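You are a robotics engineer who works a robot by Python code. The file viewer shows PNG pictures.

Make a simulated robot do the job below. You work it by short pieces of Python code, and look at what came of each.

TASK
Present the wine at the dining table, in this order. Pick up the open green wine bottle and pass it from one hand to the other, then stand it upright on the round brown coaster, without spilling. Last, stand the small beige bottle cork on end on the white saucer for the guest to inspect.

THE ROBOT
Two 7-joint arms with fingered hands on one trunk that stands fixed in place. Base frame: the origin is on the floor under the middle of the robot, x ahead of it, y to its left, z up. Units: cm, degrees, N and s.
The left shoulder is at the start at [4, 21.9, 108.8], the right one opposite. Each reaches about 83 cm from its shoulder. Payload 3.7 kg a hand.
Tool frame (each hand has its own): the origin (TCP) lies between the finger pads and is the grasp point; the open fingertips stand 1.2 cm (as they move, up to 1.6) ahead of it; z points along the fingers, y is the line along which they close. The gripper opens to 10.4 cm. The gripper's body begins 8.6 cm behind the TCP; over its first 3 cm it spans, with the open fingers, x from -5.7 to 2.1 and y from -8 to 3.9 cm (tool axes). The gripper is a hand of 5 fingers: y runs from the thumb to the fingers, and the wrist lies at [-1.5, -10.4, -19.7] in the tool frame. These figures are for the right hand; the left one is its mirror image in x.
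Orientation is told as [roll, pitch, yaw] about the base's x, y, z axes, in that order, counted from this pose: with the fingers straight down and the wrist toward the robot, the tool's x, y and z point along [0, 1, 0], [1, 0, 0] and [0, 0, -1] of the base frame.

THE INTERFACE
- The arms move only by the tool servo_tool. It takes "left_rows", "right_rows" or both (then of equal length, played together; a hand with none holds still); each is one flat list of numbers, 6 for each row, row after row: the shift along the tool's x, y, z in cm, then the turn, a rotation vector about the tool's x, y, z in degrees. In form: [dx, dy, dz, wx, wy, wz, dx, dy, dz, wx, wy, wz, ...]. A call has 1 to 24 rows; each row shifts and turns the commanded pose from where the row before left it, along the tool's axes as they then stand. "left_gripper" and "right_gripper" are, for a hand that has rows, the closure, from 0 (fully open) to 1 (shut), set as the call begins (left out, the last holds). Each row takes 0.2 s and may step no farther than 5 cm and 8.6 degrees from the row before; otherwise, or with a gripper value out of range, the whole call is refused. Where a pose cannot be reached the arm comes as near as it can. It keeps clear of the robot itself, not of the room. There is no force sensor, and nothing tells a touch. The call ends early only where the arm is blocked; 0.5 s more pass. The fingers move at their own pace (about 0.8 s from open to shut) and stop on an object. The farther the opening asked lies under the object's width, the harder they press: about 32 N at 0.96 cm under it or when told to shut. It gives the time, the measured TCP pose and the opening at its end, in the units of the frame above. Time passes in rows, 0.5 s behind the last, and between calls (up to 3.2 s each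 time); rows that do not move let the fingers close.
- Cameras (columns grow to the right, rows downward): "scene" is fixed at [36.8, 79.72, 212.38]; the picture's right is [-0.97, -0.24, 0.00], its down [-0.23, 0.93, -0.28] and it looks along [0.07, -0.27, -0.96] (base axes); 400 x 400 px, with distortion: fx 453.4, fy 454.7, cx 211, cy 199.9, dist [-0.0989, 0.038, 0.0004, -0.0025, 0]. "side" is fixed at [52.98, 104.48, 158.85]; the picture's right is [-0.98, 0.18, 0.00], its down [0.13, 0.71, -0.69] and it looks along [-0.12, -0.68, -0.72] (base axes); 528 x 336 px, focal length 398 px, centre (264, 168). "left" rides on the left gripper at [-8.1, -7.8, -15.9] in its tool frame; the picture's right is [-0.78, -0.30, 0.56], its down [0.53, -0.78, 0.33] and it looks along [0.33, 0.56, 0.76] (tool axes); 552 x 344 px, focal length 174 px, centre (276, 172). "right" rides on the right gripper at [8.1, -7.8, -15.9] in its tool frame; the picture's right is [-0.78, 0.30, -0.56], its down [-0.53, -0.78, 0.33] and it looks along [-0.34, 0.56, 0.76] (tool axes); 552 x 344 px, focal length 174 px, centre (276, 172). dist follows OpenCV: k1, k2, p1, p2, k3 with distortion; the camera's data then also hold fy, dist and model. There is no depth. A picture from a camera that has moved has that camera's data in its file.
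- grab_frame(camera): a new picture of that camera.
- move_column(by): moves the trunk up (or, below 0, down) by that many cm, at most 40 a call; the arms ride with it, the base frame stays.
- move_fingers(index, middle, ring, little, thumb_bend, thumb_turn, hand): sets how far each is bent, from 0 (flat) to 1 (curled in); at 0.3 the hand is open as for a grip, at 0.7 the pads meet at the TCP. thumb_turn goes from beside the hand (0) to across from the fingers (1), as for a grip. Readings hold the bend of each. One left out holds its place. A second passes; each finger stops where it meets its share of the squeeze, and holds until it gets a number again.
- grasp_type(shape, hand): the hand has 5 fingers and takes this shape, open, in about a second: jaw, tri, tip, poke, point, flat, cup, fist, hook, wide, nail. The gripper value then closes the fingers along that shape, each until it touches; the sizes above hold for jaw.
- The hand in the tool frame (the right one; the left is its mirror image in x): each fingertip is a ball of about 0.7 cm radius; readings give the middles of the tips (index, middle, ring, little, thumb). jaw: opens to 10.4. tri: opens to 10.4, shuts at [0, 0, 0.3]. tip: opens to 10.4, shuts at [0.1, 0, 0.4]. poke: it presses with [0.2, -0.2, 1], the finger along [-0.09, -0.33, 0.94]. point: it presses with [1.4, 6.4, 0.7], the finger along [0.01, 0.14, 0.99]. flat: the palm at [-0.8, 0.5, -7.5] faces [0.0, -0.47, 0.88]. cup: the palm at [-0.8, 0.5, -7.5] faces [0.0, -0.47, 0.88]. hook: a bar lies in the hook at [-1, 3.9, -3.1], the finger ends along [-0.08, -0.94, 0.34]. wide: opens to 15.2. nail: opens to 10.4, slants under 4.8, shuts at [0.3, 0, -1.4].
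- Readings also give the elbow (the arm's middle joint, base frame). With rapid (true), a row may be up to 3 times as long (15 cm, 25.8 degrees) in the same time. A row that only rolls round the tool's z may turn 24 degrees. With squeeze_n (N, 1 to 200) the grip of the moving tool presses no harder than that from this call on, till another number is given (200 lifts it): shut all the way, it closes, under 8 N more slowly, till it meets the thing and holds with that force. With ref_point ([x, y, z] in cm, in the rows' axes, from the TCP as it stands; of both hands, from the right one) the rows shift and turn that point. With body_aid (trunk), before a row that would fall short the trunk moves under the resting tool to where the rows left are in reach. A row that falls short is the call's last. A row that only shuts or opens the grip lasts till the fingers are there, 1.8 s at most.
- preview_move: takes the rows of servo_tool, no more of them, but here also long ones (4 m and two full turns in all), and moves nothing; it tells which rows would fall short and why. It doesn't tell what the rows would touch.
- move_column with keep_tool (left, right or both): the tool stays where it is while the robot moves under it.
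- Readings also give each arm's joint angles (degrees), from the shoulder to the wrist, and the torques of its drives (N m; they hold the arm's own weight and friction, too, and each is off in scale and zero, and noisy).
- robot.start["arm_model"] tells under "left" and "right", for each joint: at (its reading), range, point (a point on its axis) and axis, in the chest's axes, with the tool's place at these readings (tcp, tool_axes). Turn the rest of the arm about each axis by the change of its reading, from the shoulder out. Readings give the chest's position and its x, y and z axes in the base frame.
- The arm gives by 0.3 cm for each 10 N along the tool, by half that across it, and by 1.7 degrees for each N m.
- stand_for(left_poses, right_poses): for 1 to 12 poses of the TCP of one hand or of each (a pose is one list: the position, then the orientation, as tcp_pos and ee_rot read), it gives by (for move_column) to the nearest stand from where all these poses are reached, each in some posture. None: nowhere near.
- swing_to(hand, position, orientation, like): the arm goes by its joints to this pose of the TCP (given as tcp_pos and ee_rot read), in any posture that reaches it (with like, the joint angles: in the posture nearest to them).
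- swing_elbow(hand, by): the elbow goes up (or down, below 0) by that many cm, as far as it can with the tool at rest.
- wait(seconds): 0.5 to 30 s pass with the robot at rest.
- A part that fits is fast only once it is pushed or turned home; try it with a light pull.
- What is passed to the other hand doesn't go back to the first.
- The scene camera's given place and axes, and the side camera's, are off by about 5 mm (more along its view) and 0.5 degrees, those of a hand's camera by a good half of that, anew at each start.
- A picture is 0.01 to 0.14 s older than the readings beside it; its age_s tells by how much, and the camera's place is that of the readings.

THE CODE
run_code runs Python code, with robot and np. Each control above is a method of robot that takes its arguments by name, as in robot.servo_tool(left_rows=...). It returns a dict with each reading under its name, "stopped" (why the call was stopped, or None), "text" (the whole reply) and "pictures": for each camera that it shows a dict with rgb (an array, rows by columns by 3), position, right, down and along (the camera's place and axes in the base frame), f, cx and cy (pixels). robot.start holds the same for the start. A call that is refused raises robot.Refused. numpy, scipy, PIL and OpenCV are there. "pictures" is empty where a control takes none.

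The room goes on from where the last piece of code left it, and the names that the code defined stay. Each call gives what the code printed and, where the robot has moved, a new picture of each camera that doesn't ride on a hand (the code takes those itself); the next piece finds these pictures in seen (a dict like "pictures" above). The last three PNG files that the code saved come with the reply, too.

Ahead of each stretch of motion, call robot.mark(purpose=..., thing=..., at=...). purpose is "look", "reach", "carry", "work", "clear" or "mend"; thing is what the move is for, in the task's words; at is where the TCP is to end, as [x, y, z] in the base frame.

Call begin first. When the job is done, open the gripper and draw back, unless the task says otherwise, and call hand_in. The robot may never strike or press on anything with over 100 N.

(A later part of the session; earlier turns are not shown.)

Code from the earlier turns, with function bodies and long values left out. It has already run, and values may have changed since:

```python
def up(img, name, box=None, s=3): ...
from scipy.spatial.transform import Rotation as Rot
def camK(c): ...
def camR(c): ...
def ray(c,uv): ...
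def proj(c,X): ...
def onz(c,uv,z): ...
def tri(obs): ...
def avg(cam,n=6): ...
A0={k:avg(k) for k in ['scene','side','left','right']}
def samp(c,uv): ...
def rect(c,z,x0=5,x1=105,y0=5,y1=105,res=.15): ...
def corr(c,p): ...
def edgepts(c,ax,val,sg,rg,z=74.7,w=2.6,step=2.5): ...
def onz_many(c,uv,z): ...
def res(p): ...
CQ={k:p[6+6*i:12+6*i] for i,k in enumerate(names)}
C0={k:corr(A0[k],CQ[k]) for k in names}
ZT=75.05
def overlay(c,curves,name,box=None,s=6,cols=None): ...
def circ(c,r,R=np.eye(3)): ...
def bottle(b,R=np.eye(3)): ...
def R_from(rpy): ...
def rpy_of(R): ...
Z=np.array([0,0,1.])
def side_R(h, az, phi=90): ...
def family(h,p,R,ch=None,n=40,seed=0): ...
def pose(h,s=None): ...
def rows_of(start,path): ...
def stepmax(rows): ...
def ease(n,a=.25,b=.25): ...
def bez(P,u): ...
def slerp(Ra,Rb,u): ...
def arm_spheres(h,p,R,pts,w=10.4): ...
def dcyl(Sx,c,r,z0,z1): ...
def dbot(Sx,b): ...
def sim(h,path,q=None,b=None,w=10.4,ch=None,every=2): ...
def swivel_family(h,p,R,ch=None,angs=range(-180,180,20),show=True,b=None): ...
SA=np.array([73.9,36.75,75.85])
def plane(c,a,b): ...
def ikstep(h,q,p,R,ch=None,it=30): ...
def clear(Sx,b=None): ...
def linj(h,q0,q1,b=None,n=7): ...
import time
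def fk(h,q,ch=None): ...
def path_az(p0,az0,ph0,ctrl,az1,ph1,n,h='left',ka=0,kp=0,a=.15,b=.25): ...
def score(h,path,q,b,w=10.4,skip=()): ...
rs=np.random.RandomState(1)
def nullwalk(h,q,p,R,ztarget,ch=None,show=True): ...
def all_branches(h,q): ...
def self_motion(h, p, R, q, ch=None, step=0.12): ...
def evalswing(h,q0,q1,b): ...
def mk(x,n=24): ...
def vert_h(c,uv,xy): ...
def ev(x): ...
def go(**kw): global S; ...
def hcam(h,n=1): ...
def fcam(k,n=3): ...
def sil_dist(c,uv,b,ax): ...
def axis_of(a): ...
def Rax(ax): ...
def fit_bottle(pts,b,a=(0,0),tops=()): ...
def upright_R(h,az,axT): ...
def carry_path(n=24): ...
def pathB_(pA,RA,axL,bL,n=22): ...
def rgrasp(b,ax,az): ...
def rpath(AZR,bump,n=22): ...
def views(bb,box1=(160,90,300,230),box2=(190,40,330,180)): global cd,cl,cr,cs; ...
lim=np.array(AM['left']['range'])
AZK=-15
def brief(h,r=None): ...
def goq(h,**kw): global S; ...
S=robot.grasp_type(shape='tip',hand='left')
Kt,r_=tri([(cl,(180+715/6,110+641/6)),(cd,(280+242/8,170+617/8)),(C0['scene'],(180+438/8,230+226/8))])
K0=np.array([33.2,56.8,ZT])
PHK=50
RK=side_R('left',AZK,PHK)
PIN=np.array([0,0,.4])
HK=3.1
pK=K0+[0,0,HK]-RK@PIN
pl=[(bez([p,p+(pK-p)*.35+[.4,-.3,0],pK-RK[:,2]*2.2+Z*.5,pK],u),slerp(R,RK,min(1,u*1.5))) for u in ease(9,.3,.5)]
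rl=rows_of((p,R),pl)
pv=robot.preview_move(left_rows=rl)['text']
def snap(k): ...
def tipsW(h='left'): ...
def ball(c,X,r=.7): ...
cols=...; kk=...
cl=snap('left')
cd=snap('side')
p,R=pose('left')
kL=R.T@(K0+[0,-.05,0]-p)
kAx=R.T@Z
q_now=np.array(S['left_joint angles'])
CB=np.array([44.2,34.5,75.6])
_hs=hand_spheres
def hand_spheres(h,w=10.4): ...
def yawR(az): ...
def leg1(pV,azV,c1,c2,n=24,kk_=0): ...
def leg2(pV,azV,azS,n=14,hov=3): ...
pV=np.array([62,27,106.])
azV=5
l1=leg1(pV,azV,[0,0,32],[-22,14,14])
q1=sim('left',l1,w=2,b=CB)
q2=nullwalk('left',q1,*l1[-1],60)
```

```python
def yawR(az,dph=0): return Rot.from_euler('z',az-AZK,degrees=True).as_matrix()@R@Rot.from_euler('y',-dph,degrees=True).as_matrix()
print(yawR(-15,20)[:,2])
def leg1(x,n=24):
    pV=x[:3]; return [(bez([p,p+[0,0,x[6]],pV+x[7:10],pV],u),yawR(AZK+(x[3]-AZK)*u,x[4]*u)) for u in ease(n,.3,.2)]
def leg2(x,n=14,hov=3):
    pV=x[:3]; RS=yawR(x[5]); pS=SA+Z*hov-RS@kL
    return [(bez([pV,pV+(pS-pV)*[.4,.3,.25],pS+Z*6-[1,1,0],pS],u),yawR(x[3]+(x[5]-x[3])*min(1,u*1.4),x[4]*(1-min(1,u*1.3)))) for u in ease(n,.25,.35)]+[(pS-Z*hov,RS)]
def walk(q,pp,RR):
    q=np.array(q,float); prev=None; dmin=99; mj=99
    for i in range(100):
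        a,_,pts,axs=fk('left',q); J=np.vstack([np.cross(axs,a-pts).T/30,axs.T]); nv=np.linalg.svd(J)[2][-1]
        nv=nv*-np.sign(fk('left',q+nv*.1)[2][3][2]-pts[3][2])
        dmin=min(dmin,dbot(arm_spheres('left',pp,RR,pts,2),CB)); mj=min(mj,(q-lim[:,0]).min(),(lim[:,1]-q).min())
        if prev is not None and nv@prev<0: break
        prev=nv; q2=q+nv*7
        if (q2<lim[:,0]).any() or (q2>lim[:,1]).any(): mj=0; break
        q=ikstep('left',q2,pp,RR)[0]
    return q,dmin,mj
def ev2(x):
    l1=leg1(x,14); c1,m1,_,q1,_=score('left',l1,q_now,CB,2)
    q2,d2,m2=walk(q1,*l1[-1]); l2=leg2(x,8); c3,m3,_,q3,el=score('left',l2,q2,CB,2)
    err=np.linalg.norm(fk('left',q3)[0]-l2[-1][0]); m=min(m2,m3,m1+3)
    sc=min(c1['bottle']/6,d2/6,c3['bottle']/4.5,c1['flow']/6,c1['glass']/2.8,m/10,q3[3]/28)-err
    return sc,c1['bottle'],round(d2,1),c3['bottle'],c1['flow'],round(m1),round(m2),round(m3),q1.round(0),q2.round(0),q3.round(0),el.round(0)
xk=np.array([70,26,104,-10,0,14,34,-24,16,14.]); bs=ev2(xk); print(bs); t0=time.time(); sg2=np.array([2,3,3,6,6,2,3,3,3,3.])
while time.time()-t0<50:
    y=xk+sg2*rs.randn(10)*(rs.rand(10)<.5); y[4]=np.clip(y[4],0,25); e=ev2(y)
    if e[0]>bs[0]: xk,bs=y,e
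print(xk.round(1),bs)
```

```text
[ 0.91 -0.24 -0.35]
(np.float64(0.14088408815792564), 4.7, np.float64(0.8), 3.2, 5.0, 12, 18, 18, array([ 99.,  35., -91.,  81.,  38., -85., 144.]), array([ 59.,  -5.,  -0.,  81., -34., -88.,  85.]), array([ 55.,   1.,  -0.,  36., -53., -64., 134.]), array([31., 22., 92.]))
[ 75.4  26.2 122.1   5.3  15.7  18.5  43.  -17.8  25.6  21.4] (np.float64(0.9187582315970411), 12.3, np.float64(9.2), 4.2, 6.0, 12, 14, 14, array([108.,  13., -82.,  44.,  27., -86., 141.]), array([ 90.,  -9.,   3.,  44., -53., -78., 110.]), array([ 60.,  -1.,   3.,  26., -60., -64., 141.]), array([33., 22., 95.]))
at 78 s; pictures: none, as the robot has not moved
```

```python
def plen(x):
    P_=np.array([p]+[a for a,_ in leg1(x,14)]+[a for a,_ in leg2(x,8)]); return np.linalg.norm(np.diff(P_,axis=0),axis=1).sum()
def ev3(x):
    e=ev2(x); return (min(e[0],.92)-plen(x)*.002,round(plen(x)))+e
bs=ev3(xk); t0=time.time()
while time.time()-t0<55:
    y=xk+sg2*rs.randn(10)*(rs.rand(10)<.4); y[4]=np.clip(y[4],0,25); y[5]=xk[5]; e=ev3(y)
    if e[0]>bs[0]: xk,bs=y,e
print(xk.round(1),bs)
l1=leg1(xk); print(stepmax(rows_of((p,R),l1)))
q1=sim('left',l1,w=2,b=CB)
print(robot.preview_move(left_rows=rows_of((p,R),l1))['text'])
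```

```text
[ 70.1  37.4 117.   24.5   7.2  18.5  39.3 -18.6  26.9  15.7] (np.float64(0.6865270255983172), 116, np.float64(0.9187583711081808), 10.4, np.float64(5.7), 4.2, 6.6, 11, 11, 20, array([ 107.,   22.,  -88.,   47.,   30., -100.,  144.]), array([ 85.,  -3.,   4.,  47., -61., -91., 110.]), array([ 60.,  -1.,   3.,  26., -60., -64., 141.]), array([33., 22., 95.]))
(np.float64(4.87), np.float64(2.22))
0 [32.9 57.1 78.7] [ 123.  136. -136.  115.   22.  -30.  108.] el [-13.  45.  96.] wr [15. 51. 90.] 0.0 {'table': 0.2, 'glass': 3.2, 'flow': 12.3, 'cork': -2.4, 'bottle': 19.3, 'chair': 6.1}
2 [33.  57.1 82.3] [ 120.  135. -130.  119.   26.  -35.  108.] el [-14.  45.  97.] wr [15. 51. 94.] 0.0 {'table': 3.8, 'glass': 3.2, 'flow': 11.0, 'cork': -0.7, 'bottle': 19.3, 'chair': 6.8}
4 [33.5 57.2 89. ] [ 115.  132. -117.  125.   34.  -44.  109.] el [-14.  47.  99.] wr [ 16.  50. 101.] 0.0 {'table': 10.5, 'glass': 2.8, 'flow': 10.1, 'cork': 6.0, 'bottle': 19.1, 'chair': 8.7}
6 [34.8 57.6 98. ] [ 114.  125. -101.  128.   45.  -60.  110.] el [-11.  49. 102.] wr [ 17.  49. 109.] 0.0 {'table': 19.4, 'glass': 3.1, 'flow': 8.6, 'cork': 15.0, 'bottle': 18.8, 'chair': 12.0}
8 [ 37.5  57.9 107. ] [116. 112. -88. 123.  51. -76. 111.] el [ -5.  52. 104.] wr [ 21.  48. 118.] 0.0 {'table': 27.7, 'glass': 10.5, 'flow': 6.2, 'cork': 24.2, 'bottle': 20.4, 'chair': 17.9}
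10 [ 41.1  57.8 114. ] [118.  98. -81. 114.  51. -88. 114.] el [  2.  53. 108.] wr [ 25.  47. 125.] 0.0 {'table': 28.3, 'glass': 17.5, 'flow': 8.3, 'cork': 31.8, 'bottle': 21.2, 'chair': 24.9}
12 [ 45.5  57.1 119.1] [119.  84. -79. 104.  47. -96. 116.] el [  8.  53. 111.] wr [ 30.  45. 130.] 0.0 {'table': 28.6, 'glass': 22.7, 'flow': 12.6, 'cork': 34.5, 'bottle': 22.5, 'chair': 30.1}
14 [ 50.6  55.3 122.1] [119.  72. -80.  94.  42. -99. 120.] el [ 14.  51. 115.] wr [ 36.  42. 132.] 0.0 {'table': 28.6, 'glass': 26.5, 'flow': 15.7, 'cork': 34.4, 'bottle': 22.3, 'chair': 32.4}
16 [ 56.1  52.  123.1] [ 117.   59.  -82.   84.   38. -101.  127.] el [ 20.  48. 117.] wr [ 42.  38. 133.] 0.0 {'table': 28.6, 'glass': 27.2, 'flow': 16.9, 'cork': 35.0, 'bottle': 19.2, 'chair': 32.8}
18 [ 62.1  47.1 121.9] [ 114.   45.  -85.   72.   34. -102.  134.] el [ 26.  43. 118.] wr [ 49.  32. 132.] 0.0 {'table': 28.6, 'glass': 27.3, 'flow': 17.9, 'cork': 36.0, 'bottle': 15.2, 'chair': 32.8}
20 [ 67.2  41.4 119.2] [ 110.   32.  -86.   59.   31. -102.  141.] el [ 30.  37. 118.] wr [ 55.  25. 129.] 0.0 {'table': 28.6, 'glass': 28.8, 'flow': 19.0, 'cork': 37.6, 'bottle': 11.7, 'chair': 32.8}
22 [ 69.8  37.9 117.3] [ 107.   23.  -87.   49.   30. -101.  144.] el [ 33.  32. 118.] wr [ 58.  21. 127.] 0.0 {'table': 28.6, 'glass': 30.5, 'flow': 20.2, 'cork': 39.0, 'bottle': 10.5, 'chair': 32.8}
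23 [ 70.1  37.4 117. ] [ 107.   22.  -87.   47.   30. -101.  144.] el [ 33.  32. 118.] wr [ 59.  21. 127.] 0.0 {'table': 28.6, 'glass': 30.8, 'flow': 20.4, 'cork': 39.3, 'bottle': 10.4, 'chair': 32.8}
every row is in reach
left fingertips at the last pose, as now bent (base frame): [[69.9, 38.7, 117.1], [65.3, 35.0, 119.7], [64.0, 34.2, 118.7], [63.1, 33.7, 118.0], [71.1, 35.9, 117.0]]
at 81 s; pictures: scene, side
```

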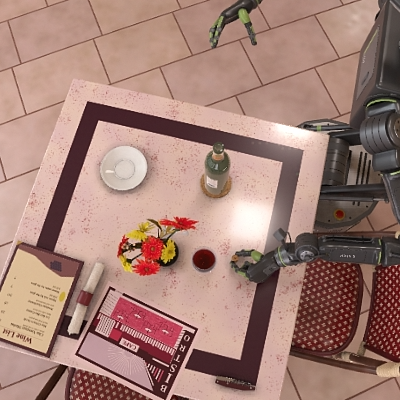

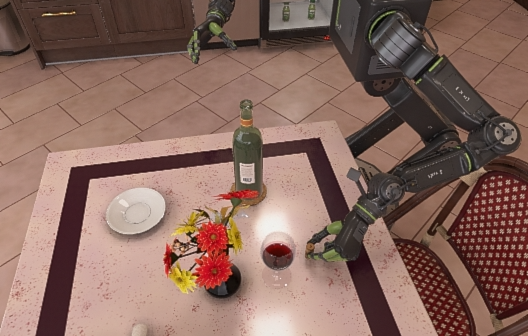

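```python
pV=xk[:3].copy(); pU=p+[.5,-1.2,17]
la=[(bez([p,p+Z*9,pU],u),R) for u in ease(9,.55,.25)]
rl=rows_of((p,R),la); print(stepmax(rl))
robot.mark(purpose='carry',thing='small beige bottle cork',at=[float(v) for v in SA-yawR(18)@kL])
goq('left',left_rows=rl); print(S['left_fingertips'])
cl=snap('left'); cd=snap('side')
def corkc(): 
    a,Ra=pose('left'); b=a+Ra@kL; ax=Ra@kAx; return [circ(b,1.05,Rax(ax)),circ(b+ax*4.3,1.05,Rax(ax))]
overlay(cl,corkc(),'l.png',box=(230,150,340,260),s=10)
u0=proj(cd,pose('left')[0])[0].astype(int); overlay(cd,corkc(),'side.png',box=(u0[0]-30,u0[1]-30,u0[0]+40,u0[1]+35),s=14)
```

```text
(np.float64(3.13), np.float64(0.0))
83.8 None [33.46, 55.94, 95.35] [-49.9, -0.1, 75.1] 1.31 [107.1, 129.6, -101.0, 128.6, 48.6, -48.3, 103.5] [-0.75, -4.41, 7.12, 1.16, -0.55, 0.9, 0.05] [-13.76, 47.62, 103.05]
[[-0.01, 1.29, 0.42], [0.78, -0.25, -5.94], [2.5, -0.37, -6.61], [3.69, -0.46, -7.1], [-0.09, -1.71, 0.33]]
at 86 s; pictures: scene, side, l.png, side.png
```

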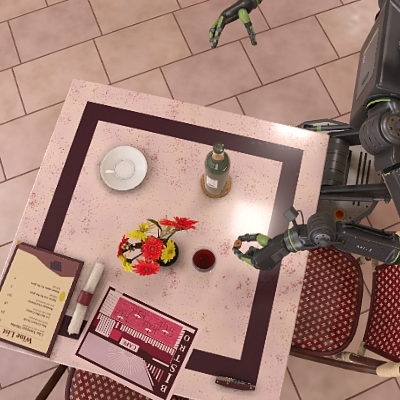

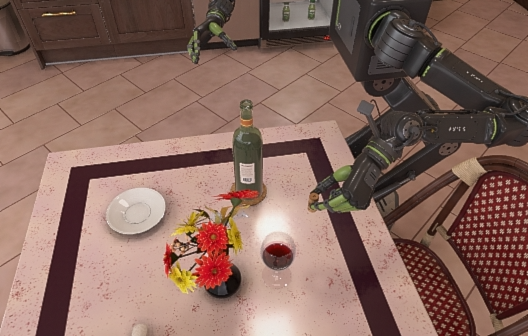

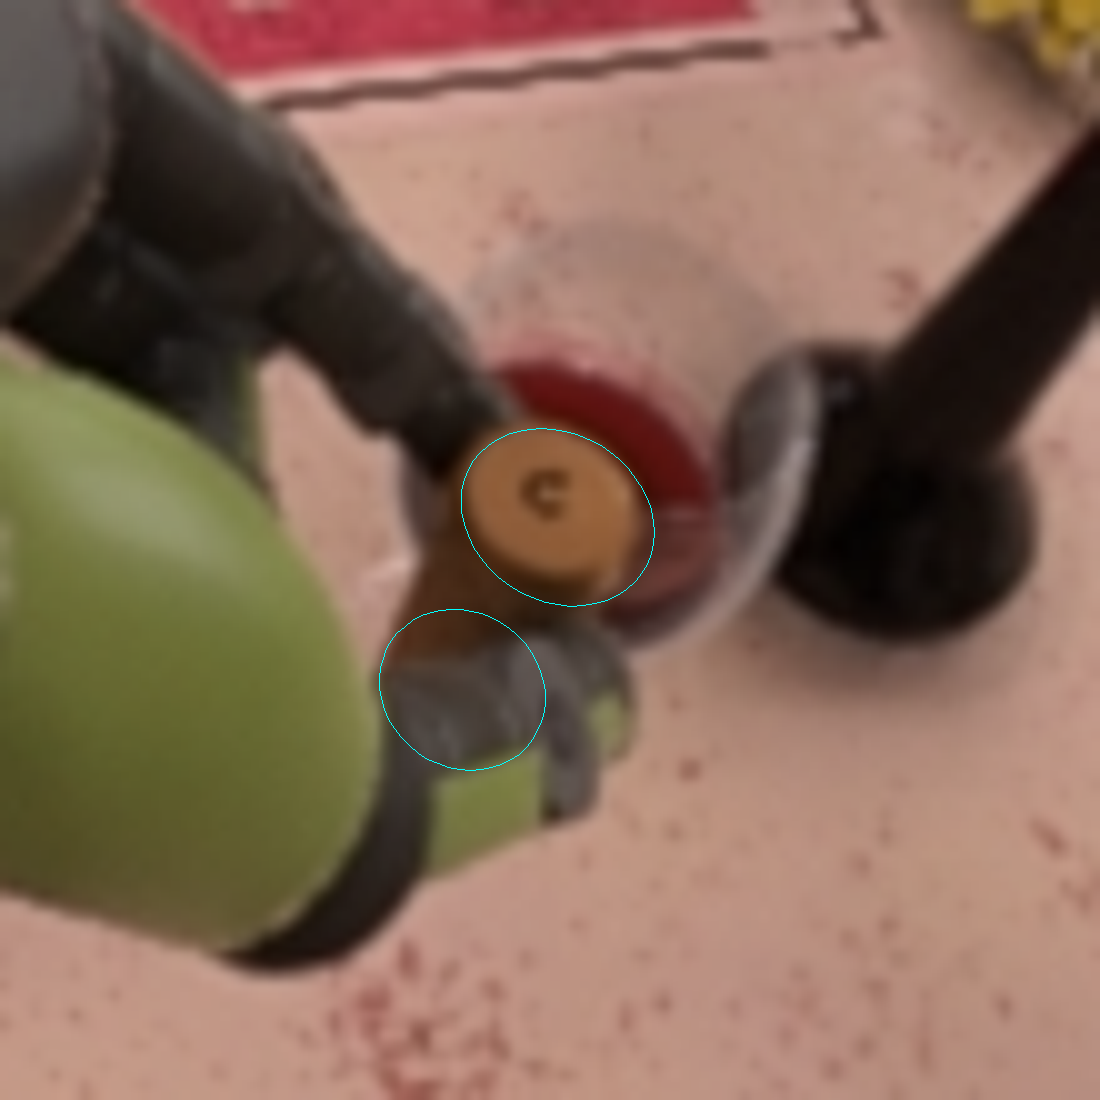

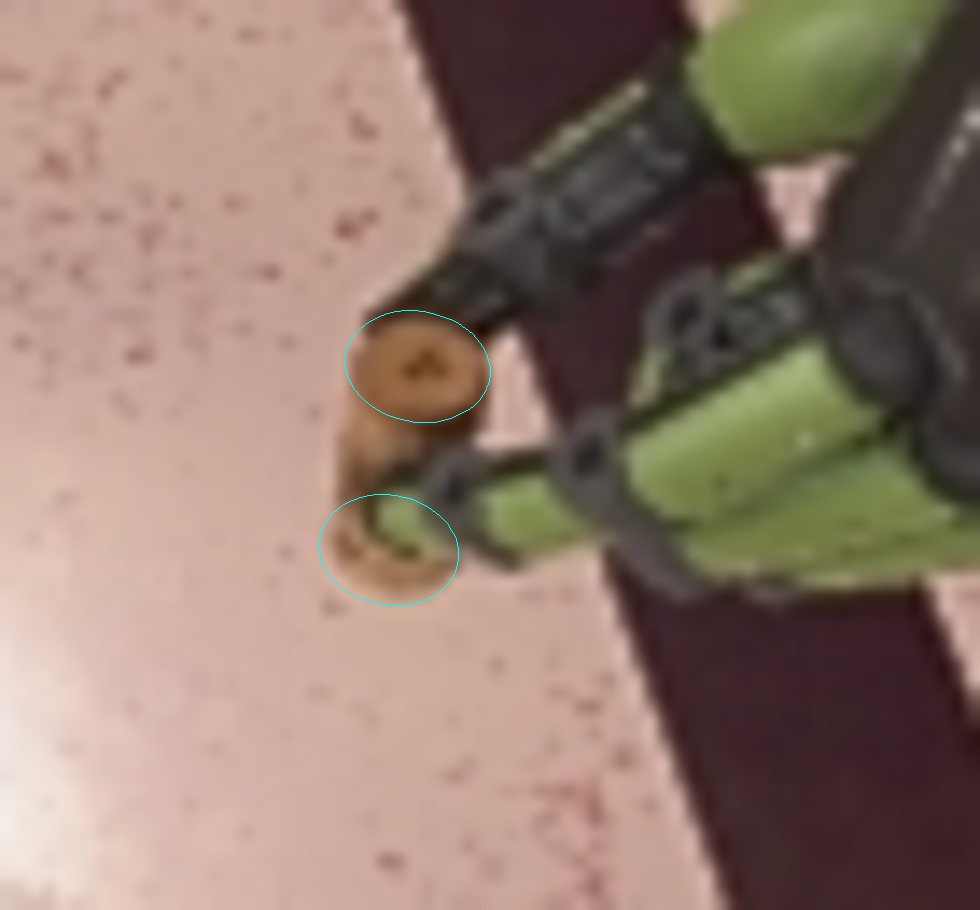

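```python
p1,R1=pose('left'); pV=np.array([70.3,36.8,117.]); RV=yawR(22,7)
lb=[(bez([p1,p1+[1,-2,18],pV+[-20,10,6],pV],u),slerp(R1,RV,u)) for u in ease(20,.25,.3)]
q1=sim('left',lb,w=2,b=CB); q2,d2,m2=walk(q1,*lb[-1]); print(q2.round(0),d2,m2)
x_=np.r_[pV,22,7,18.5]; q3=sim('left',leg2(x_),q=q2,w=2,b=CB)
rl=rows_of((p1,R1),lb); print(stepmax(rl)); pv=robot.preview_move(left_rows=rl)['text']; print(pv)
cmin=score('left',lb,np.array(S['left_joint angles']),CB,2)[0]; print(cmin)
if pv.startswith('every') and cmin['bottle']>8 and cmin['flow']>5.5 and d2>5:
    go(left_rows=rl)
```

```text
0 [33.5 55.9 95.7] [ 107.  129. -100.  128.   49.  -49.  103.] el [-14.  47. 103.] wr [ 15.  50. 107.] 0.0 {'table': 17.2, 'glass': 4.1, 'flow': 9.7, 'cork': 12.7, 'bottle': 18.0, 'chair': 11.5}
2 [33.8 55.5 98.6] [107. 127. -95. 130.  51. -55. 106.] el [-13.  48. 103.] wr [ 16.  49. 110.] 0.0 {'table': 20.1, 'glass': 5.0, 'flow': 9.3, 'cork': 15.6, 'bottle': 17.6, 'chair': 12.3}
4 [ 35.3  54.4 103.9] [108. 120. -86. 131.  53. -68. 112.] el [ -9.  50. 104.] wr [ 18.  46. 115.] 0.0 {'table': 25.4, 'glass': 8.7, 'flow': 7.9, 'cork': 21.1, 'bottle': 17.2, 'chair': 15.2}
6 [ 38.4  52.6 109.5] [109. 107. -78. 129.  52. -85. 120.] el [ -3.  53. 107.] wr [ 21.  43. 120.] 0.0 {'table': 28.6, 'glass': 13.7, 'flow': 6.3, 'cork': 27.1, 'bottle': 15.5, 'chair': 21.1}
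8 [ 42.8  50.3 113.9] [110.  91. -75. 123.  49. -98. 127.] el [  5.  53. 110.] wr [ 26.  39. 124.] 0.0 {'table': 28.6, 'glass': 18.4, 'flow': 7.9, 'cork': 32.7, 'bottle': 14.2, 'chair': 28.2}
10 [ 48.4  47.6 116.9] [ 110.   74.  -75.  114.   43. -107.  132.] el [ 14.  52. 113.] wr [ 33.  35. 127.] 0.0 {'table': 28.6, 'glass': 23.0, 'flow': 10.8, 'cork': 33.0, 'bottle': 14.1, 'chair': 31.9}
12 [ 54.9  44.4 118.5] [ 110.   59.  -78.  100.   37. -110.  137.] el [ 21.  48. 115.] wr [ 40.  31. 129.] 0.0 {'table': 28.6, 'glass': 25.1, 'flow': 14.1, 'cork': 33.0, 'bottle': 14.3, 'chair': 32.8}
14 [ 61.9  40.9 118.6] [ 108.   43.  -81.   81.   32. -109.  140.] el [ 27.  42. 117.] wr [ 49.  26. 128.] 0.0 {'table': 28.6, 'glass': 25.6, 'flow': 16.9, 'cork': 34.5, 'bottle': 12.4, 'chair': 32.8}
16 [ 67.2  38.3 117.8] [ 107.   31.  -83.   64.   29. -105.  142.] el [ 31.  36. 117.] wr [ 55.  23. 128.] 0.0 {'table': 28.6, 'glass': 27.8, 'flow': 19.5, 'cork': 36.6, 'bottle': 10.4, 'chair': 32.8}
18 [ 69.9  37.  117.1] [ 106.   24.  -84.   52.   28. -101.  143.] el [ 33.  33. 117.] wr [ 58.  21. 127.] 0.0 {'table': 28.6, 'glass': 29.8, 'flow': 20.5, 'cork': 38.3, 'bottle': 9.9, 'chair': 32.8}
19 [ 70.3  36.8 117. ] [ 106.   23.  -84.   50.   28. -100.  143.] el [ 33.  32. 117.] wr [ 58.  21. 127.] 0.0 {'table': 28.6, 'glass': 30.1, 'flow': 20.6, 'cork': 38.6, 'bottle': 9.9, 'chair': 32.8}
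[ 85.  -2.   3.  50. -58. -91. 108.] 5.369637712124296 11.71064734700417
0 [ 70.4  36.8 116.6] [ 84.  -2.   3.  50. -58. -91. 108.] el [ 36.  20. 107.] wr [ 58.  21. 126.] 0.0 {'table': 26.6, 'glass': 33.7, 'flow': 20.4, 'cork': 39.1, 'bottle': 9.2, 'chair': 32.8}
2 [ 70.8  36.8 113. ] [ 79.  -3.   3.  53. -57. -90. 109.] el [ 36.  20. 105.] wr [ 59.  21. 123.] 0.0 {'table': 24.3, 'glass': 33.0, 'flow': 18.2, 'cork': 37.7, 'bottle': 8.3, 'chair': 32.8}
4 [ 71.5  36.6 105.4] [ 71.  -3.   4.  56. -56. -87. 111.] el [ 35.  20. 100.] wr [ 59.  21. 116.] 0.0 {'table': 20.0, 'glass': 29.7, 'flow': 15.2, 'cork': 35.4, 'bottle': 7.4, 'chair': 32.8}
6 [72.1 36.4 97. ] [ 63.  -3.   4.  55. -56. -82. 116.] el [33. 20. 96.] wr [ 60.  21. 108.] 0.0 {'table': 16.2, 'glass': 27.4, 'flow': 14.5, 'cork': 33.6, 'bottle': 5.9, 'chair': 32.8}
8 [72.7 36.4 89.2] [ 59.  -2.   4.  48. -55. -76. 123.] el [32. 21. 94.] wr [ 61.  21. 101.] 0.0 {'table': 10.6, 'glass': 27.2, 'flow': 14.8, 'cork': 32.6, 'bottle': 4.8, 'chair': 32.8}
10 [73.2 36.6 84.1] [ 58.  -1.   3.  39. -57. -71. 131.] el [32. 21. 94.] wr [61. 22. 96.] 0.0 {'table': 5.5, 'glass': 27.3, 'flow': 14.8, 'cork': 32.1, 'bottle': 4.5, 'chair': 32.8}
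12 [73.5 36.8 82.3] [ 59.  -1.   3.  34. -57. -69. 135.] el [32. 21. 94.] wr [62. 22. 94.] 0.0 {'table': 3.7, 'glass': 27.3, 'flow': 14.7, 'cork': 32.0, 'bottle': 4.2, 'chair': 32.8}
14 [73.5 36.9 79.1] [ 60.  -0.   2.  26. -59. -65. 142.] el [33. 22. 95.] wr [62. 22. 91.] 0.0 {'table': 0.5, 'glass': 27.3, 'flow': 14.9, 'cork': 32.0, 'bottle': 4.1, 'chair': 32.8}
(np.float64(3.99), np.float64(2.58))
every row is in reach
left fingertips at the last pose, as now bent (base frame): [[70.2, 38.1, 116.7], [65.5, 34.5, 119.5], [64.2, 33.8, 118.4], [63.2, 33.3, 117.7], [71.3, 35.3, 116.8]]
{'table': 17.2, 'glass': 4.1, 'flow': 6.3, 'cork': 12.7, 'bottle': 9.9, 'chair': 11.5}
t: 92.7
left_tcp_pos: [70.59, 36.65, 116.87]
left_ee_rot: [-56.7, 0.0, 112.5]
left_width: 1.43
left_shape: tip
left_bend: [0.65, 1.0, 1.0, 1.0, 0.62, 1.0]
left_fingertips: [[-0.06, 1.24, 0.39], [0.78, -0.25, -5.94], [2.5, -0.37, -6.61], [3.69, -0.46, -7.1], [-0.07, -1.85, 0.36]]
left_joint angles: [105.8, 22.1, -84.4, 49.5, 27.9, -100.6, 143.2]
left_joint torques: [25.37, -1.22, 4.56, 0.56, -0.85, 0.44, 0.0]
left_elbow: [33.0, 32.12, 117.47]
right_tcp_pos: [48.05, -3.04, 96.79]
right_ee_rot: [72.5, -4.6, 18.9]
right_width: 9.41
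right_shape: jaw
right_bend: [0.31, 0.3, 0.3, 0.31, 0.35, 0.97]
right_fingertips: [[0.51, 5.84, 0.28], [-1.05, 5.87, 0.39], [-2.77, 6.01, -0.05], [-4.24, 5.69, -1.9], [0.05, -5.97, 0.11]]
right_joint angles: [102.4, 48.7, -122.6, 103.8, -141.7, -21.4, -55.5]
right_joint torques: [13.07, -0.6, 7.25, -0.1, 0.3, -0.94, -0.2]
right_elbow: [26.05, -44.6, 112.45]
left joints allow a turn about the tool's z of: [140.0, -30.0]
trunk travel left (down, up): [-32.5, 14.6]
chest position: [0.32, -0.01, 108.96]
chest axes: [[1.0, 0.0, -0.0027], [0.0, 1.0, 0.0003], [0.0027, -0.0003, 1.0]]
at 93 s; pictures: scene, side
```

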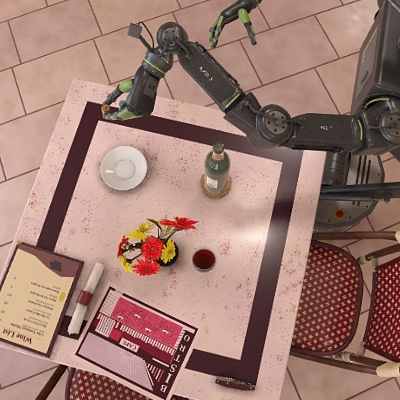

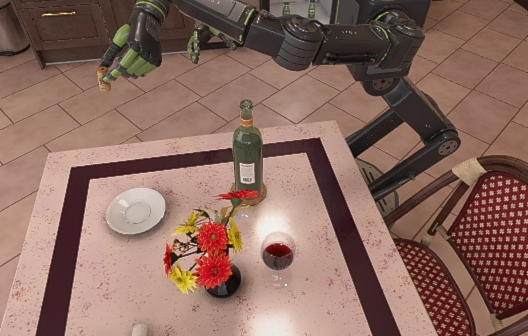

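```python
CH=np.array(S['chest position']); qn=np.array(S['left_joint angles'])
qq=nullwalk('left',qn,*fk('left',qn)[:2],60); print(walk(qn,*fk('left',qn)[:2]))
S=robot.swing_elbow(hand='left',by=-12); print(S['text'])
cl=snap('left'); cr=snap('right')
sc_=[circ(SA,3),circ(SA+[0,0,1.2],7.4)]
overlay(cl,corkc()+sc_,'l.png',s=2.5); overlay(cr,bottle(CB),'r.png',s=2.5)
```

```text
[ 106.   22.  -84.   50.   28. -101.  143.] [ 33.2  31.8 117.4]
[ 101.   21.  -72.   49.   17. -102.  139.] [ 33.9  31.4 115.4]
[  97.   19.  -60.   49.    5. -103.  134.] [ 34.5  30.6 113.5]
[  93.   17.  -48.   49.   -6. -103.  128.] [ 35.   29.3 111.7]
[  89.   13.  -37.   49.  -18. -102.  123.] [ 35.5  27.7 110.2]
[  87.    9.  -25.   49.  -30. -100.  118.] [ 35.8  25.8 109. ]
[ 85.   4. -14.  49. -42. -97. 114.] [ 36.   23.6 108.2]
[ 84.  -1.  -2.  49. -53. -93. 110.] [ 36.   21.2 107.9]
end [ 84.  -2.   1.  49. -56. -92. 109.] [ 36.   20.6 107.9]
(array([ 84.34,  -2.66,   2.27,  49.49, -57.73, -91.27, 109.09]), np.float64(5.505105431936849), np.float64(11.481842131346696))
t: 97.2
left_tcp_pos: [70.59, 36.68, 117.03]
left_ee_rot: [-56.5, -0.1, 112.2]
left_width: 1.42
left_shape: tip
left_bend: [0.65, 1.0, 1.0, 1.0, 0.62, 1.0]
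left_fingertips: [[-0.06, 1.24, 0.39], [0.78, -0.25, -5.94], [2.5, -0.37, -6.61], [3.69, -0.46, -7.1], [-0.07, -1.85, 0.36]]
left_joint angles: [87.0, 7.8, -22.4, 48.8, -32.5, -99.4, 117.0]
left_joint torques: [25.95, 0.48, 0.68, 5.4, -0.61, 0.84, 0.04]
left_elbow: [35.75, 25.51, 108.62]
left hand out of reach, approached as far as the arm can: row 1
right_tcp_pos: [48.01, -3.02, 96.81]
right_ee_rot: [72.5, -4.6, 19.0]
right_width: 9.41
right_shape: jaw
right_bend: [0.31, 0.3, 0.3, 0.31, 0.35, 0.97]
right_fingertips: [[0.51, 5.84, 0.28], [-1.05, 5.87, 0.39], [-2.77, 6.01, -0.05], [-4.24, 5.69, -1.9], [0.05, -5.97, 0.11]]
right_joint angles: [102.9, 48.8, -122.7, 104.0, -141.8, -21.3, -55.1]
right_joint torques: [13.0, 0.22, 7.22, 0.29, 0.28, -0.77, -0.21]
right_elbow: [25.62, -44.63, 112.64]
trunk travel left (down, up): [-32.5, 14.6]
chest position: [0.39, -0.05, 108.66]
chest axes: [[1.0, 0.0, -0.0027], [0.0, 1.0, 0.0004], [0.0027, -0.0004, 1.0]]
at 99 s; pictures: scene, side, l.png, r.png
```

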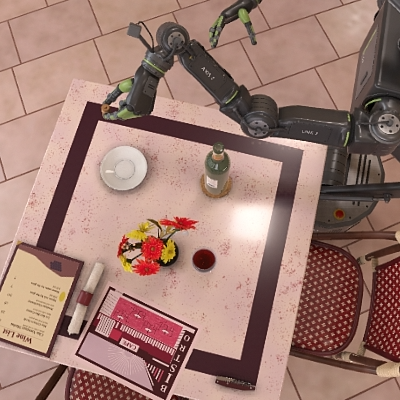

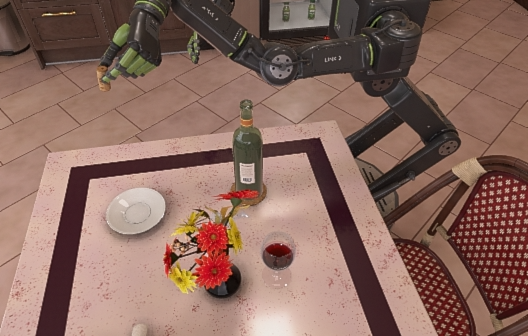

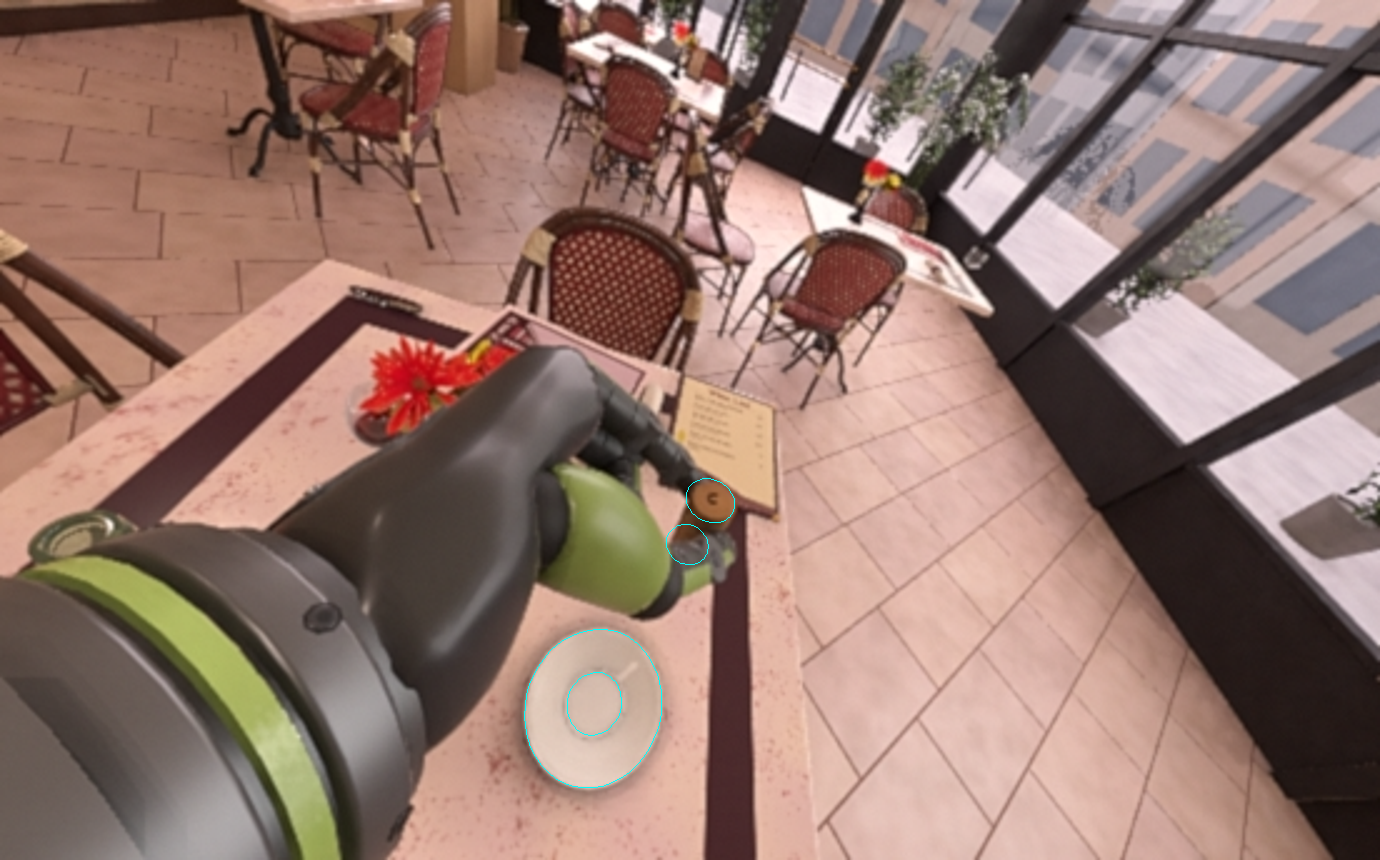

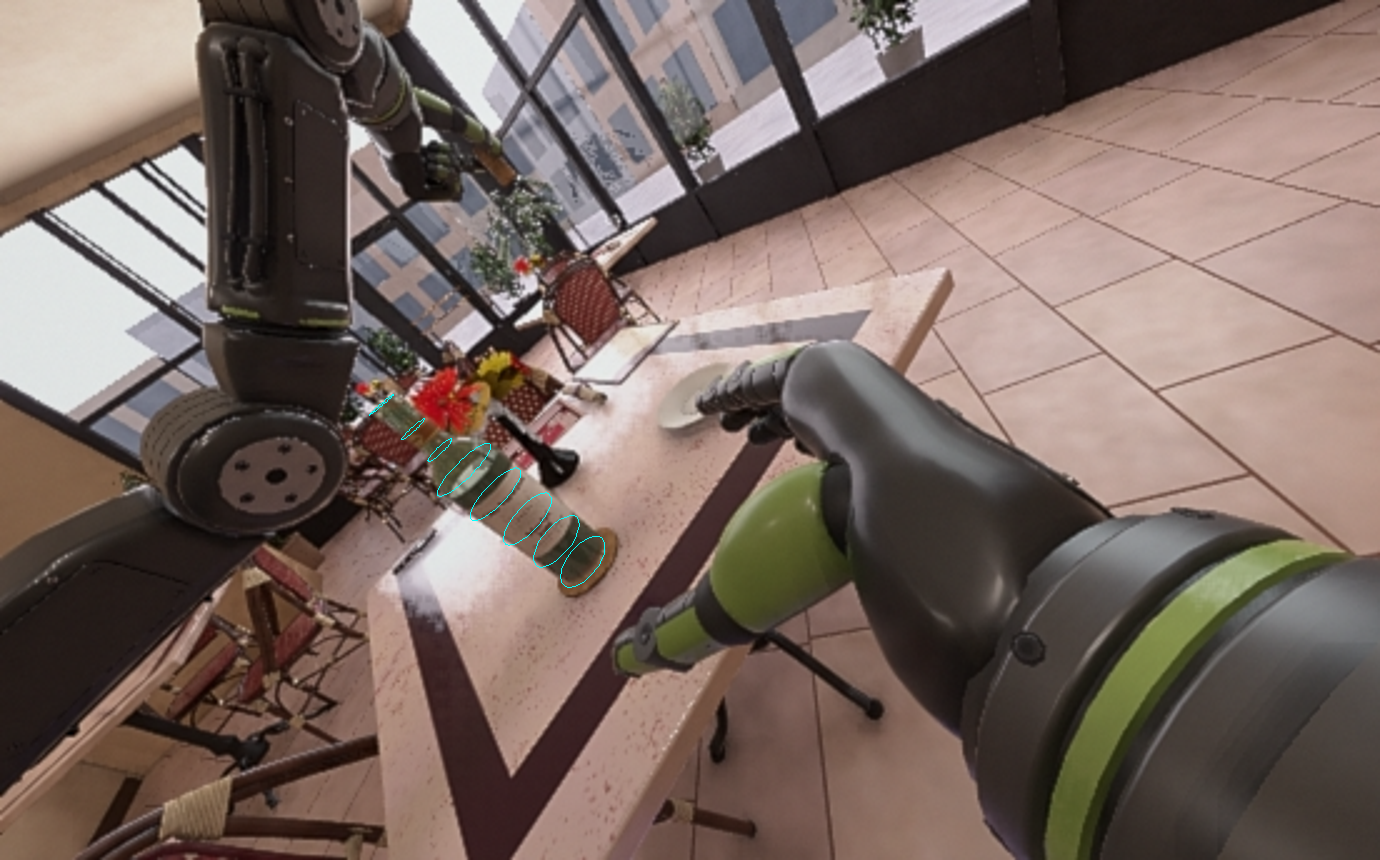

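```python
p1,R1=pose('left'); qn=np.array(S['left_joint angles']); CH=np.array(S['chest position']); SP=SA+[-.4,-.4,0]
def desc(x,n=16,hov=2.5):
    RS=yawR(x[0]); pS=SP+Z*hov-RS@kL; out=[]
    for u in ease(n,.25,.4):
        Ru=Rot.from_euler('z',x[7]*4*u*(1-u),degrees=True).as_matrix()@slerp(R1,RS,u)@Rot.from_euler('y',-x[8]*4*u*(1-u),degrees=True).as_matrix()
        out.append((bez([p1,p1+[x[1],x[2],-10],pS+[x[4],x[5],x[6]],pS],u),Ru))
    return out+[(pS-Z*hov,RS)]
def ev4(x):
    l=desc(x,10); q=qn; dm=99; j4=99
    for a,Ra in l:
        q,ep,er=ikstep('left',q,a,Ra,it=15); dm=min(dm,dbot(arm_spheres('left',a,Ra,fk('left',q)[2],2),CB)-ep*3); j4=min(j4,q[3])
    return round(dm,2),round(j4),q.round(0)
for az in (18,21,23,25):
    for x_ in ([az,0,0,0,0,0,8,0,0],[az,4,-3,0,1.5,-2,8,0,0],[az,4,-5,0,1,-3,8,0,0],[az,4,-3,0,1.5,-2,8,-8,0],[az,4,-3,0,1.5,-2,8,5,0],[az,6,-3,0,3,-2,8,0,10]):
        print(x_,ev4(np.array(x_,float)))
cs=snap('scene'); a,Ra=pose('left'); pts=fk('left',qn)[2]; Sx=arm_spheres('left',a,Ra,pts,2)[-26::3]
overlay(cs,[ball(cs,s[:3],s[3]) for s in Sx],'scene.png',box=(90,10,400,210),s=4.5)
```

```text
[18, 0, 0, 0, 0, 0, 8, 0, 0] (np.float64(1.6), 33, array([ 58.,   7., -25.,  33., -34., -72., 144.]))
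[18, 4, -3, 0, 1.5, -2, 8, 0, 0] (np.float64(2.08), 33, array([ 58.,   7., -25.,  33., -33., -72., 144.]))
[18, 4, -5, 0, 1, -3, 8, 0, 0] (np.float64(2.08), 33, array([ 58.,   7., -25.,  33., -33., -72., 144.]))
[18, 4, -3, 0, 1.5, -2, 8, -8, 0] (np.float64(1.48), 33, array([ 58.,   7., -24.,  33., -34., -72., 144.]))
[18, 4, -3, 0, 1.5, -2, 8, 5, 0] (np.float64(2.08), 33, array([ 58.,   7., -25.,  33., -33., -72., 144.]))
[18, 6, -3, 0, 3, -2, 8, 0, 10] (np.float64(2.05), 33, array([ 58.,   7., -25.,  33., -33., -72., 144.]))
[21, 0, 0, 0, 0, 0, 8, 0, 0] (np.float64(2.01), 26, array([ 61.,   5., -25.,  26., -35., -72., 148.]))
[21, 4, -3, 0, 1.5, -2, 8, 0, 0] (np.float64(2.9), 26, array([ 61.,   5., -25.,  26., -35., -72., 148.]))
[21, 4, -5, 0, 1, -3, 8, 0, 0] (np.float64(2.89), 26, array([ 61.,   5., -25.,  26., -35., -72., 148.]))
[21, 4, -3, 0, 1.5, -2, 8, -8, 0] (np.float64(1.93), 26, array([ 61.,   5., -25.,  26., -35., -72., 148.]))
[21, 4, -3, 0, 1.5, -2, 8, 5, 0] (np.float64(2.9), 26, array([ 61.,   5., -25.,  26., -35., -72., 148.]))
[21, 6, -3, 0, 3, -2, 8, 0, 10] (np.float64(2.88), 26, array([ 61.,   5., -25.,  26., -34., -72., 148.]))
[23, 0, 0, 0, 0, 0, 8, 0, 0] (np.float64(2.32), 18, array([ 65.,   3., -25.,  18., -36., -71., 151.]))
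[23, 4, -3, 0, 1.5, -2, 8, 0, 0] (np.float64(3.45), 18, array([ 65.,   3., -25.,  18., -36., -71., 152.]))
[23, 4, -5, 0, 1, -3, 8, 0, 0] (np.float64(3.44), 18, array([ 65.,   3., -25.,  18., -36., -71., 152.]))
[23, 4, -3, 0, 1.5, -2, 8, -8, 0] (np.float64(2.22), 18, array([ 65.,   3., -25.,  18., -36., -71., 151.]))
[23, 4, -3, 0, 1.5, -2, 8, 5, 0] (np.float64(3.45), 18, array([ 65.,   3., -25.,  18., -36., -71., 151.]))
[23, 6, -3, 0, 3, -2, 8, 0, 10] (np.float64(3.44), 18, array([ 65.,   3., -25.,  18., -36., -71., 152.]))
[25, 0, 0, 0, 0, 0, 8, 0, 0] (np.float64(2.67), 9, array([ 69.,   1., -25.,   9., -37., -69., 155.]))
[25, 4, -3, 0, 1.5, -2, 8, 0, 0] (np.float64(4.15), 9, array([ 69.,   1., -26.,   9., -37., -69., 156.]))
[25, 4, -5, 0, 1, -3, 8, 0, 0] (np.float64(4.14), 9, array([ 69.,   1., -26.,   9., -36., -69., 156.]))
[25, 4, -3, 0, 1.5, -2, 8, -8, 0] (np.float64(2.55), 9, array([ 69.,   1., -25.,   9., -37., -69., 155.]))
[25, 4, -3, 0, 1.5, -2, 8, 5, 0] (np.float64(4.16), 9, array([ 69.,   1., -25.,   9., -37., -69., 155.]))
[25, 6, -3, 0, 3, -2, 8, 0, 10] (np.float64(4.14), 9, array([ 69.,   1., -26.,   9., -37., -69., 156.]))
at 101 s; pictures: scene.png
```

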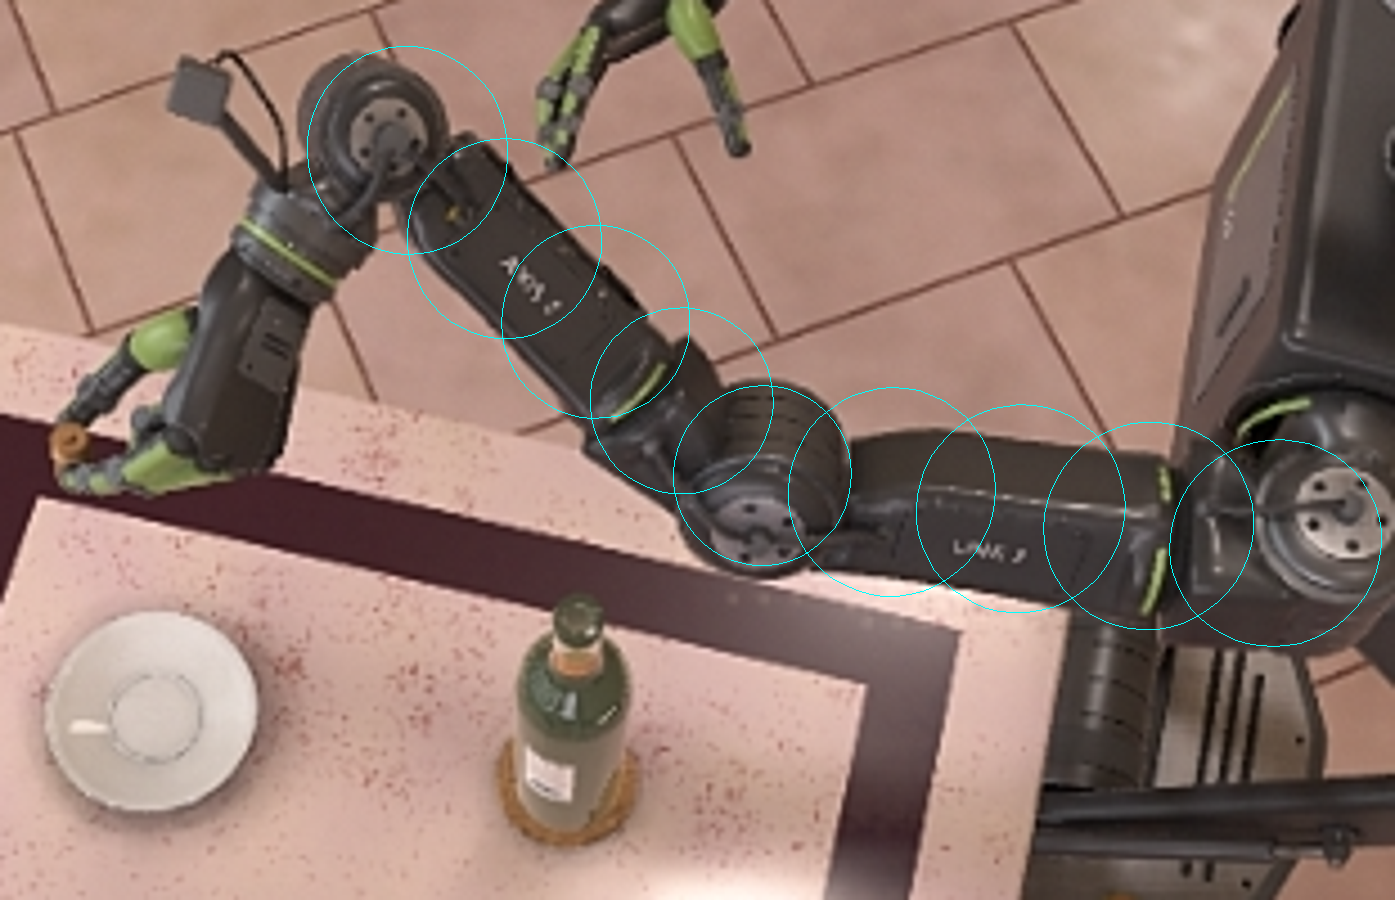

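```python
xd=np.array([22,4,-3,0,1.5,-2,8,0,0.]); l=desc(xd,16)[:-1]
print(robot.preview_move(left_rows=rows_of((p1,R1),desc(xd,16)))['text'])
RS=yawR(22); pS=SP+Z*2.5-RS@kL
def cpath(u): return bez([p1,p1+[4,-3,-10],pS+[1.5,-2,8],pS],u),slerp(R1,RS,min(1,u*1.6))
la=[cpath(.55*u) for u in ease(8,.35,.3)]
qa=sim('left',la,w=2,b=CB,every=4)
goq('left',left_rows=rows_of((p1,R1),la)); print(S['chest position'])
qn=np.array(S['left_joint angles']); CH=np.array(S['chest position'])
lb=[cpath(.55+.45*u) for u in ease(9,.3,.5)]
cm=score('left',lb+[(pS-Z*2.5,RS)],qn,CB,2); print(cm)
if S['stopped'] is None and cm[0]['bottle']>2.3:
    goq('left',left_rows=rows_of(pose('left'),lb)); print(S['chest position'],pS,S['left_fingertips'])
cl=snap('left'); cs=snap('scene'); cd=snap('side'); cr=snap('right')
overlay(cl,corkc()+sc_,'l.png',box=(200,130,360,290),s=7)
u0=proj(cd,pose('left')[0])[0].astype(int); overlay(cd,corkc()+sc_,'side.png',box=(u0[0]-40,u0[1]-35,u0[0]+50,u0[1]+50),s=12)
overlay(cs,corkc()+sc_,'scene.png',box=(90,80,300,220),s=6)
```

```text
every row is in reach
left fingertips at the last pose, as now bent (base frame): [[72.9, 37.6, 78.7], [68.4, 34.3, 82.1], [67.0, 33.5, 81.3], [65.9, 33.0, 80.7], [73.9, 34.8, 78.8]]
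0 [ 70.8  36.5 116.5] [ 86.   8. -22.  49. -32. -99. 117.] el [ 36.  25. 108.] wr [ 59.  20. 126.] 0.0 {'table': 27.6, 'glass': 30.1, 'flow': 20.6, 'cork': 36.4, 'bottle': 6.0, 'chair': 33.0}
4 [ 73.5  34.8 103.9] [ 77.   5. -23.  44. -33. -93. 127.] el [ 36.  24. 103.] wr [ 62.  19. 115.] 0.0 {'table': 22.8, 'glass': 29.5, 'flow': 17.5, 'cork': 34.2, 'bottle': 5.5, 'chair': 33.0}
7 [74.  34.7 96.6] [ 72.   5. -23.  40. -33. -89. 132.] el [ 35.  24. 100.] wr [ 63.  19. 108.] 0.0 {'table': 18.0, 'glass': 29.2, 'flow': 17.1, 'cork': 33.0, 'bottle': 5.2, 'chair': 33.0}
105.6 None [73.88, 34.55, 96.54] [-50.6, 0.2, 112.2] 1.42 [71.2, 4.4, -21.4, 41.1, -34.2, -89.4, 131.0] [27.48, 0.02, 0.79, 6.15, -0.73, 0.59, 0.04] [34.6, 23.69, 99.99]
[0.4, -0.07, 108.66]
({'table': 0.5, 'glass': 27.9, 'flow': 15.2, 'cork': 30.6, 'bottle': 3.3, 'chair': 33.0}, np.float64(20.813195246377383), np.float64(7.81966530538665), array([ 62.68,   3.55, -23.4 ,  22.81, -36.74, -71.62, 149.22]), array([33.37, 22.82, 95.79]))
108.8 None [72.96, 36.6, 81.46] [-49.5, -0.2, 112.2] 1.42 [61.5, 4.7, -21.7, 30.9, -36.6, -76.2, 144.2] [25.52, 0.63, 0.51, 6.9, -0.76, 0.11, -0.02] [32.52, 23.8, 95.29]
[0.39, -0.06, 108.66] [73.11 36.44 81.57] [[-0.06, 1.24, 0.39], [0.78, -0.25, -5.94], [2.5, -0.37, -6.61], [3.69, -0.46, -7.1], [-0.07, -1.85, 0.36]]
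at 112 s; pictures: scene, side, l.png, side.png, scene.png
```

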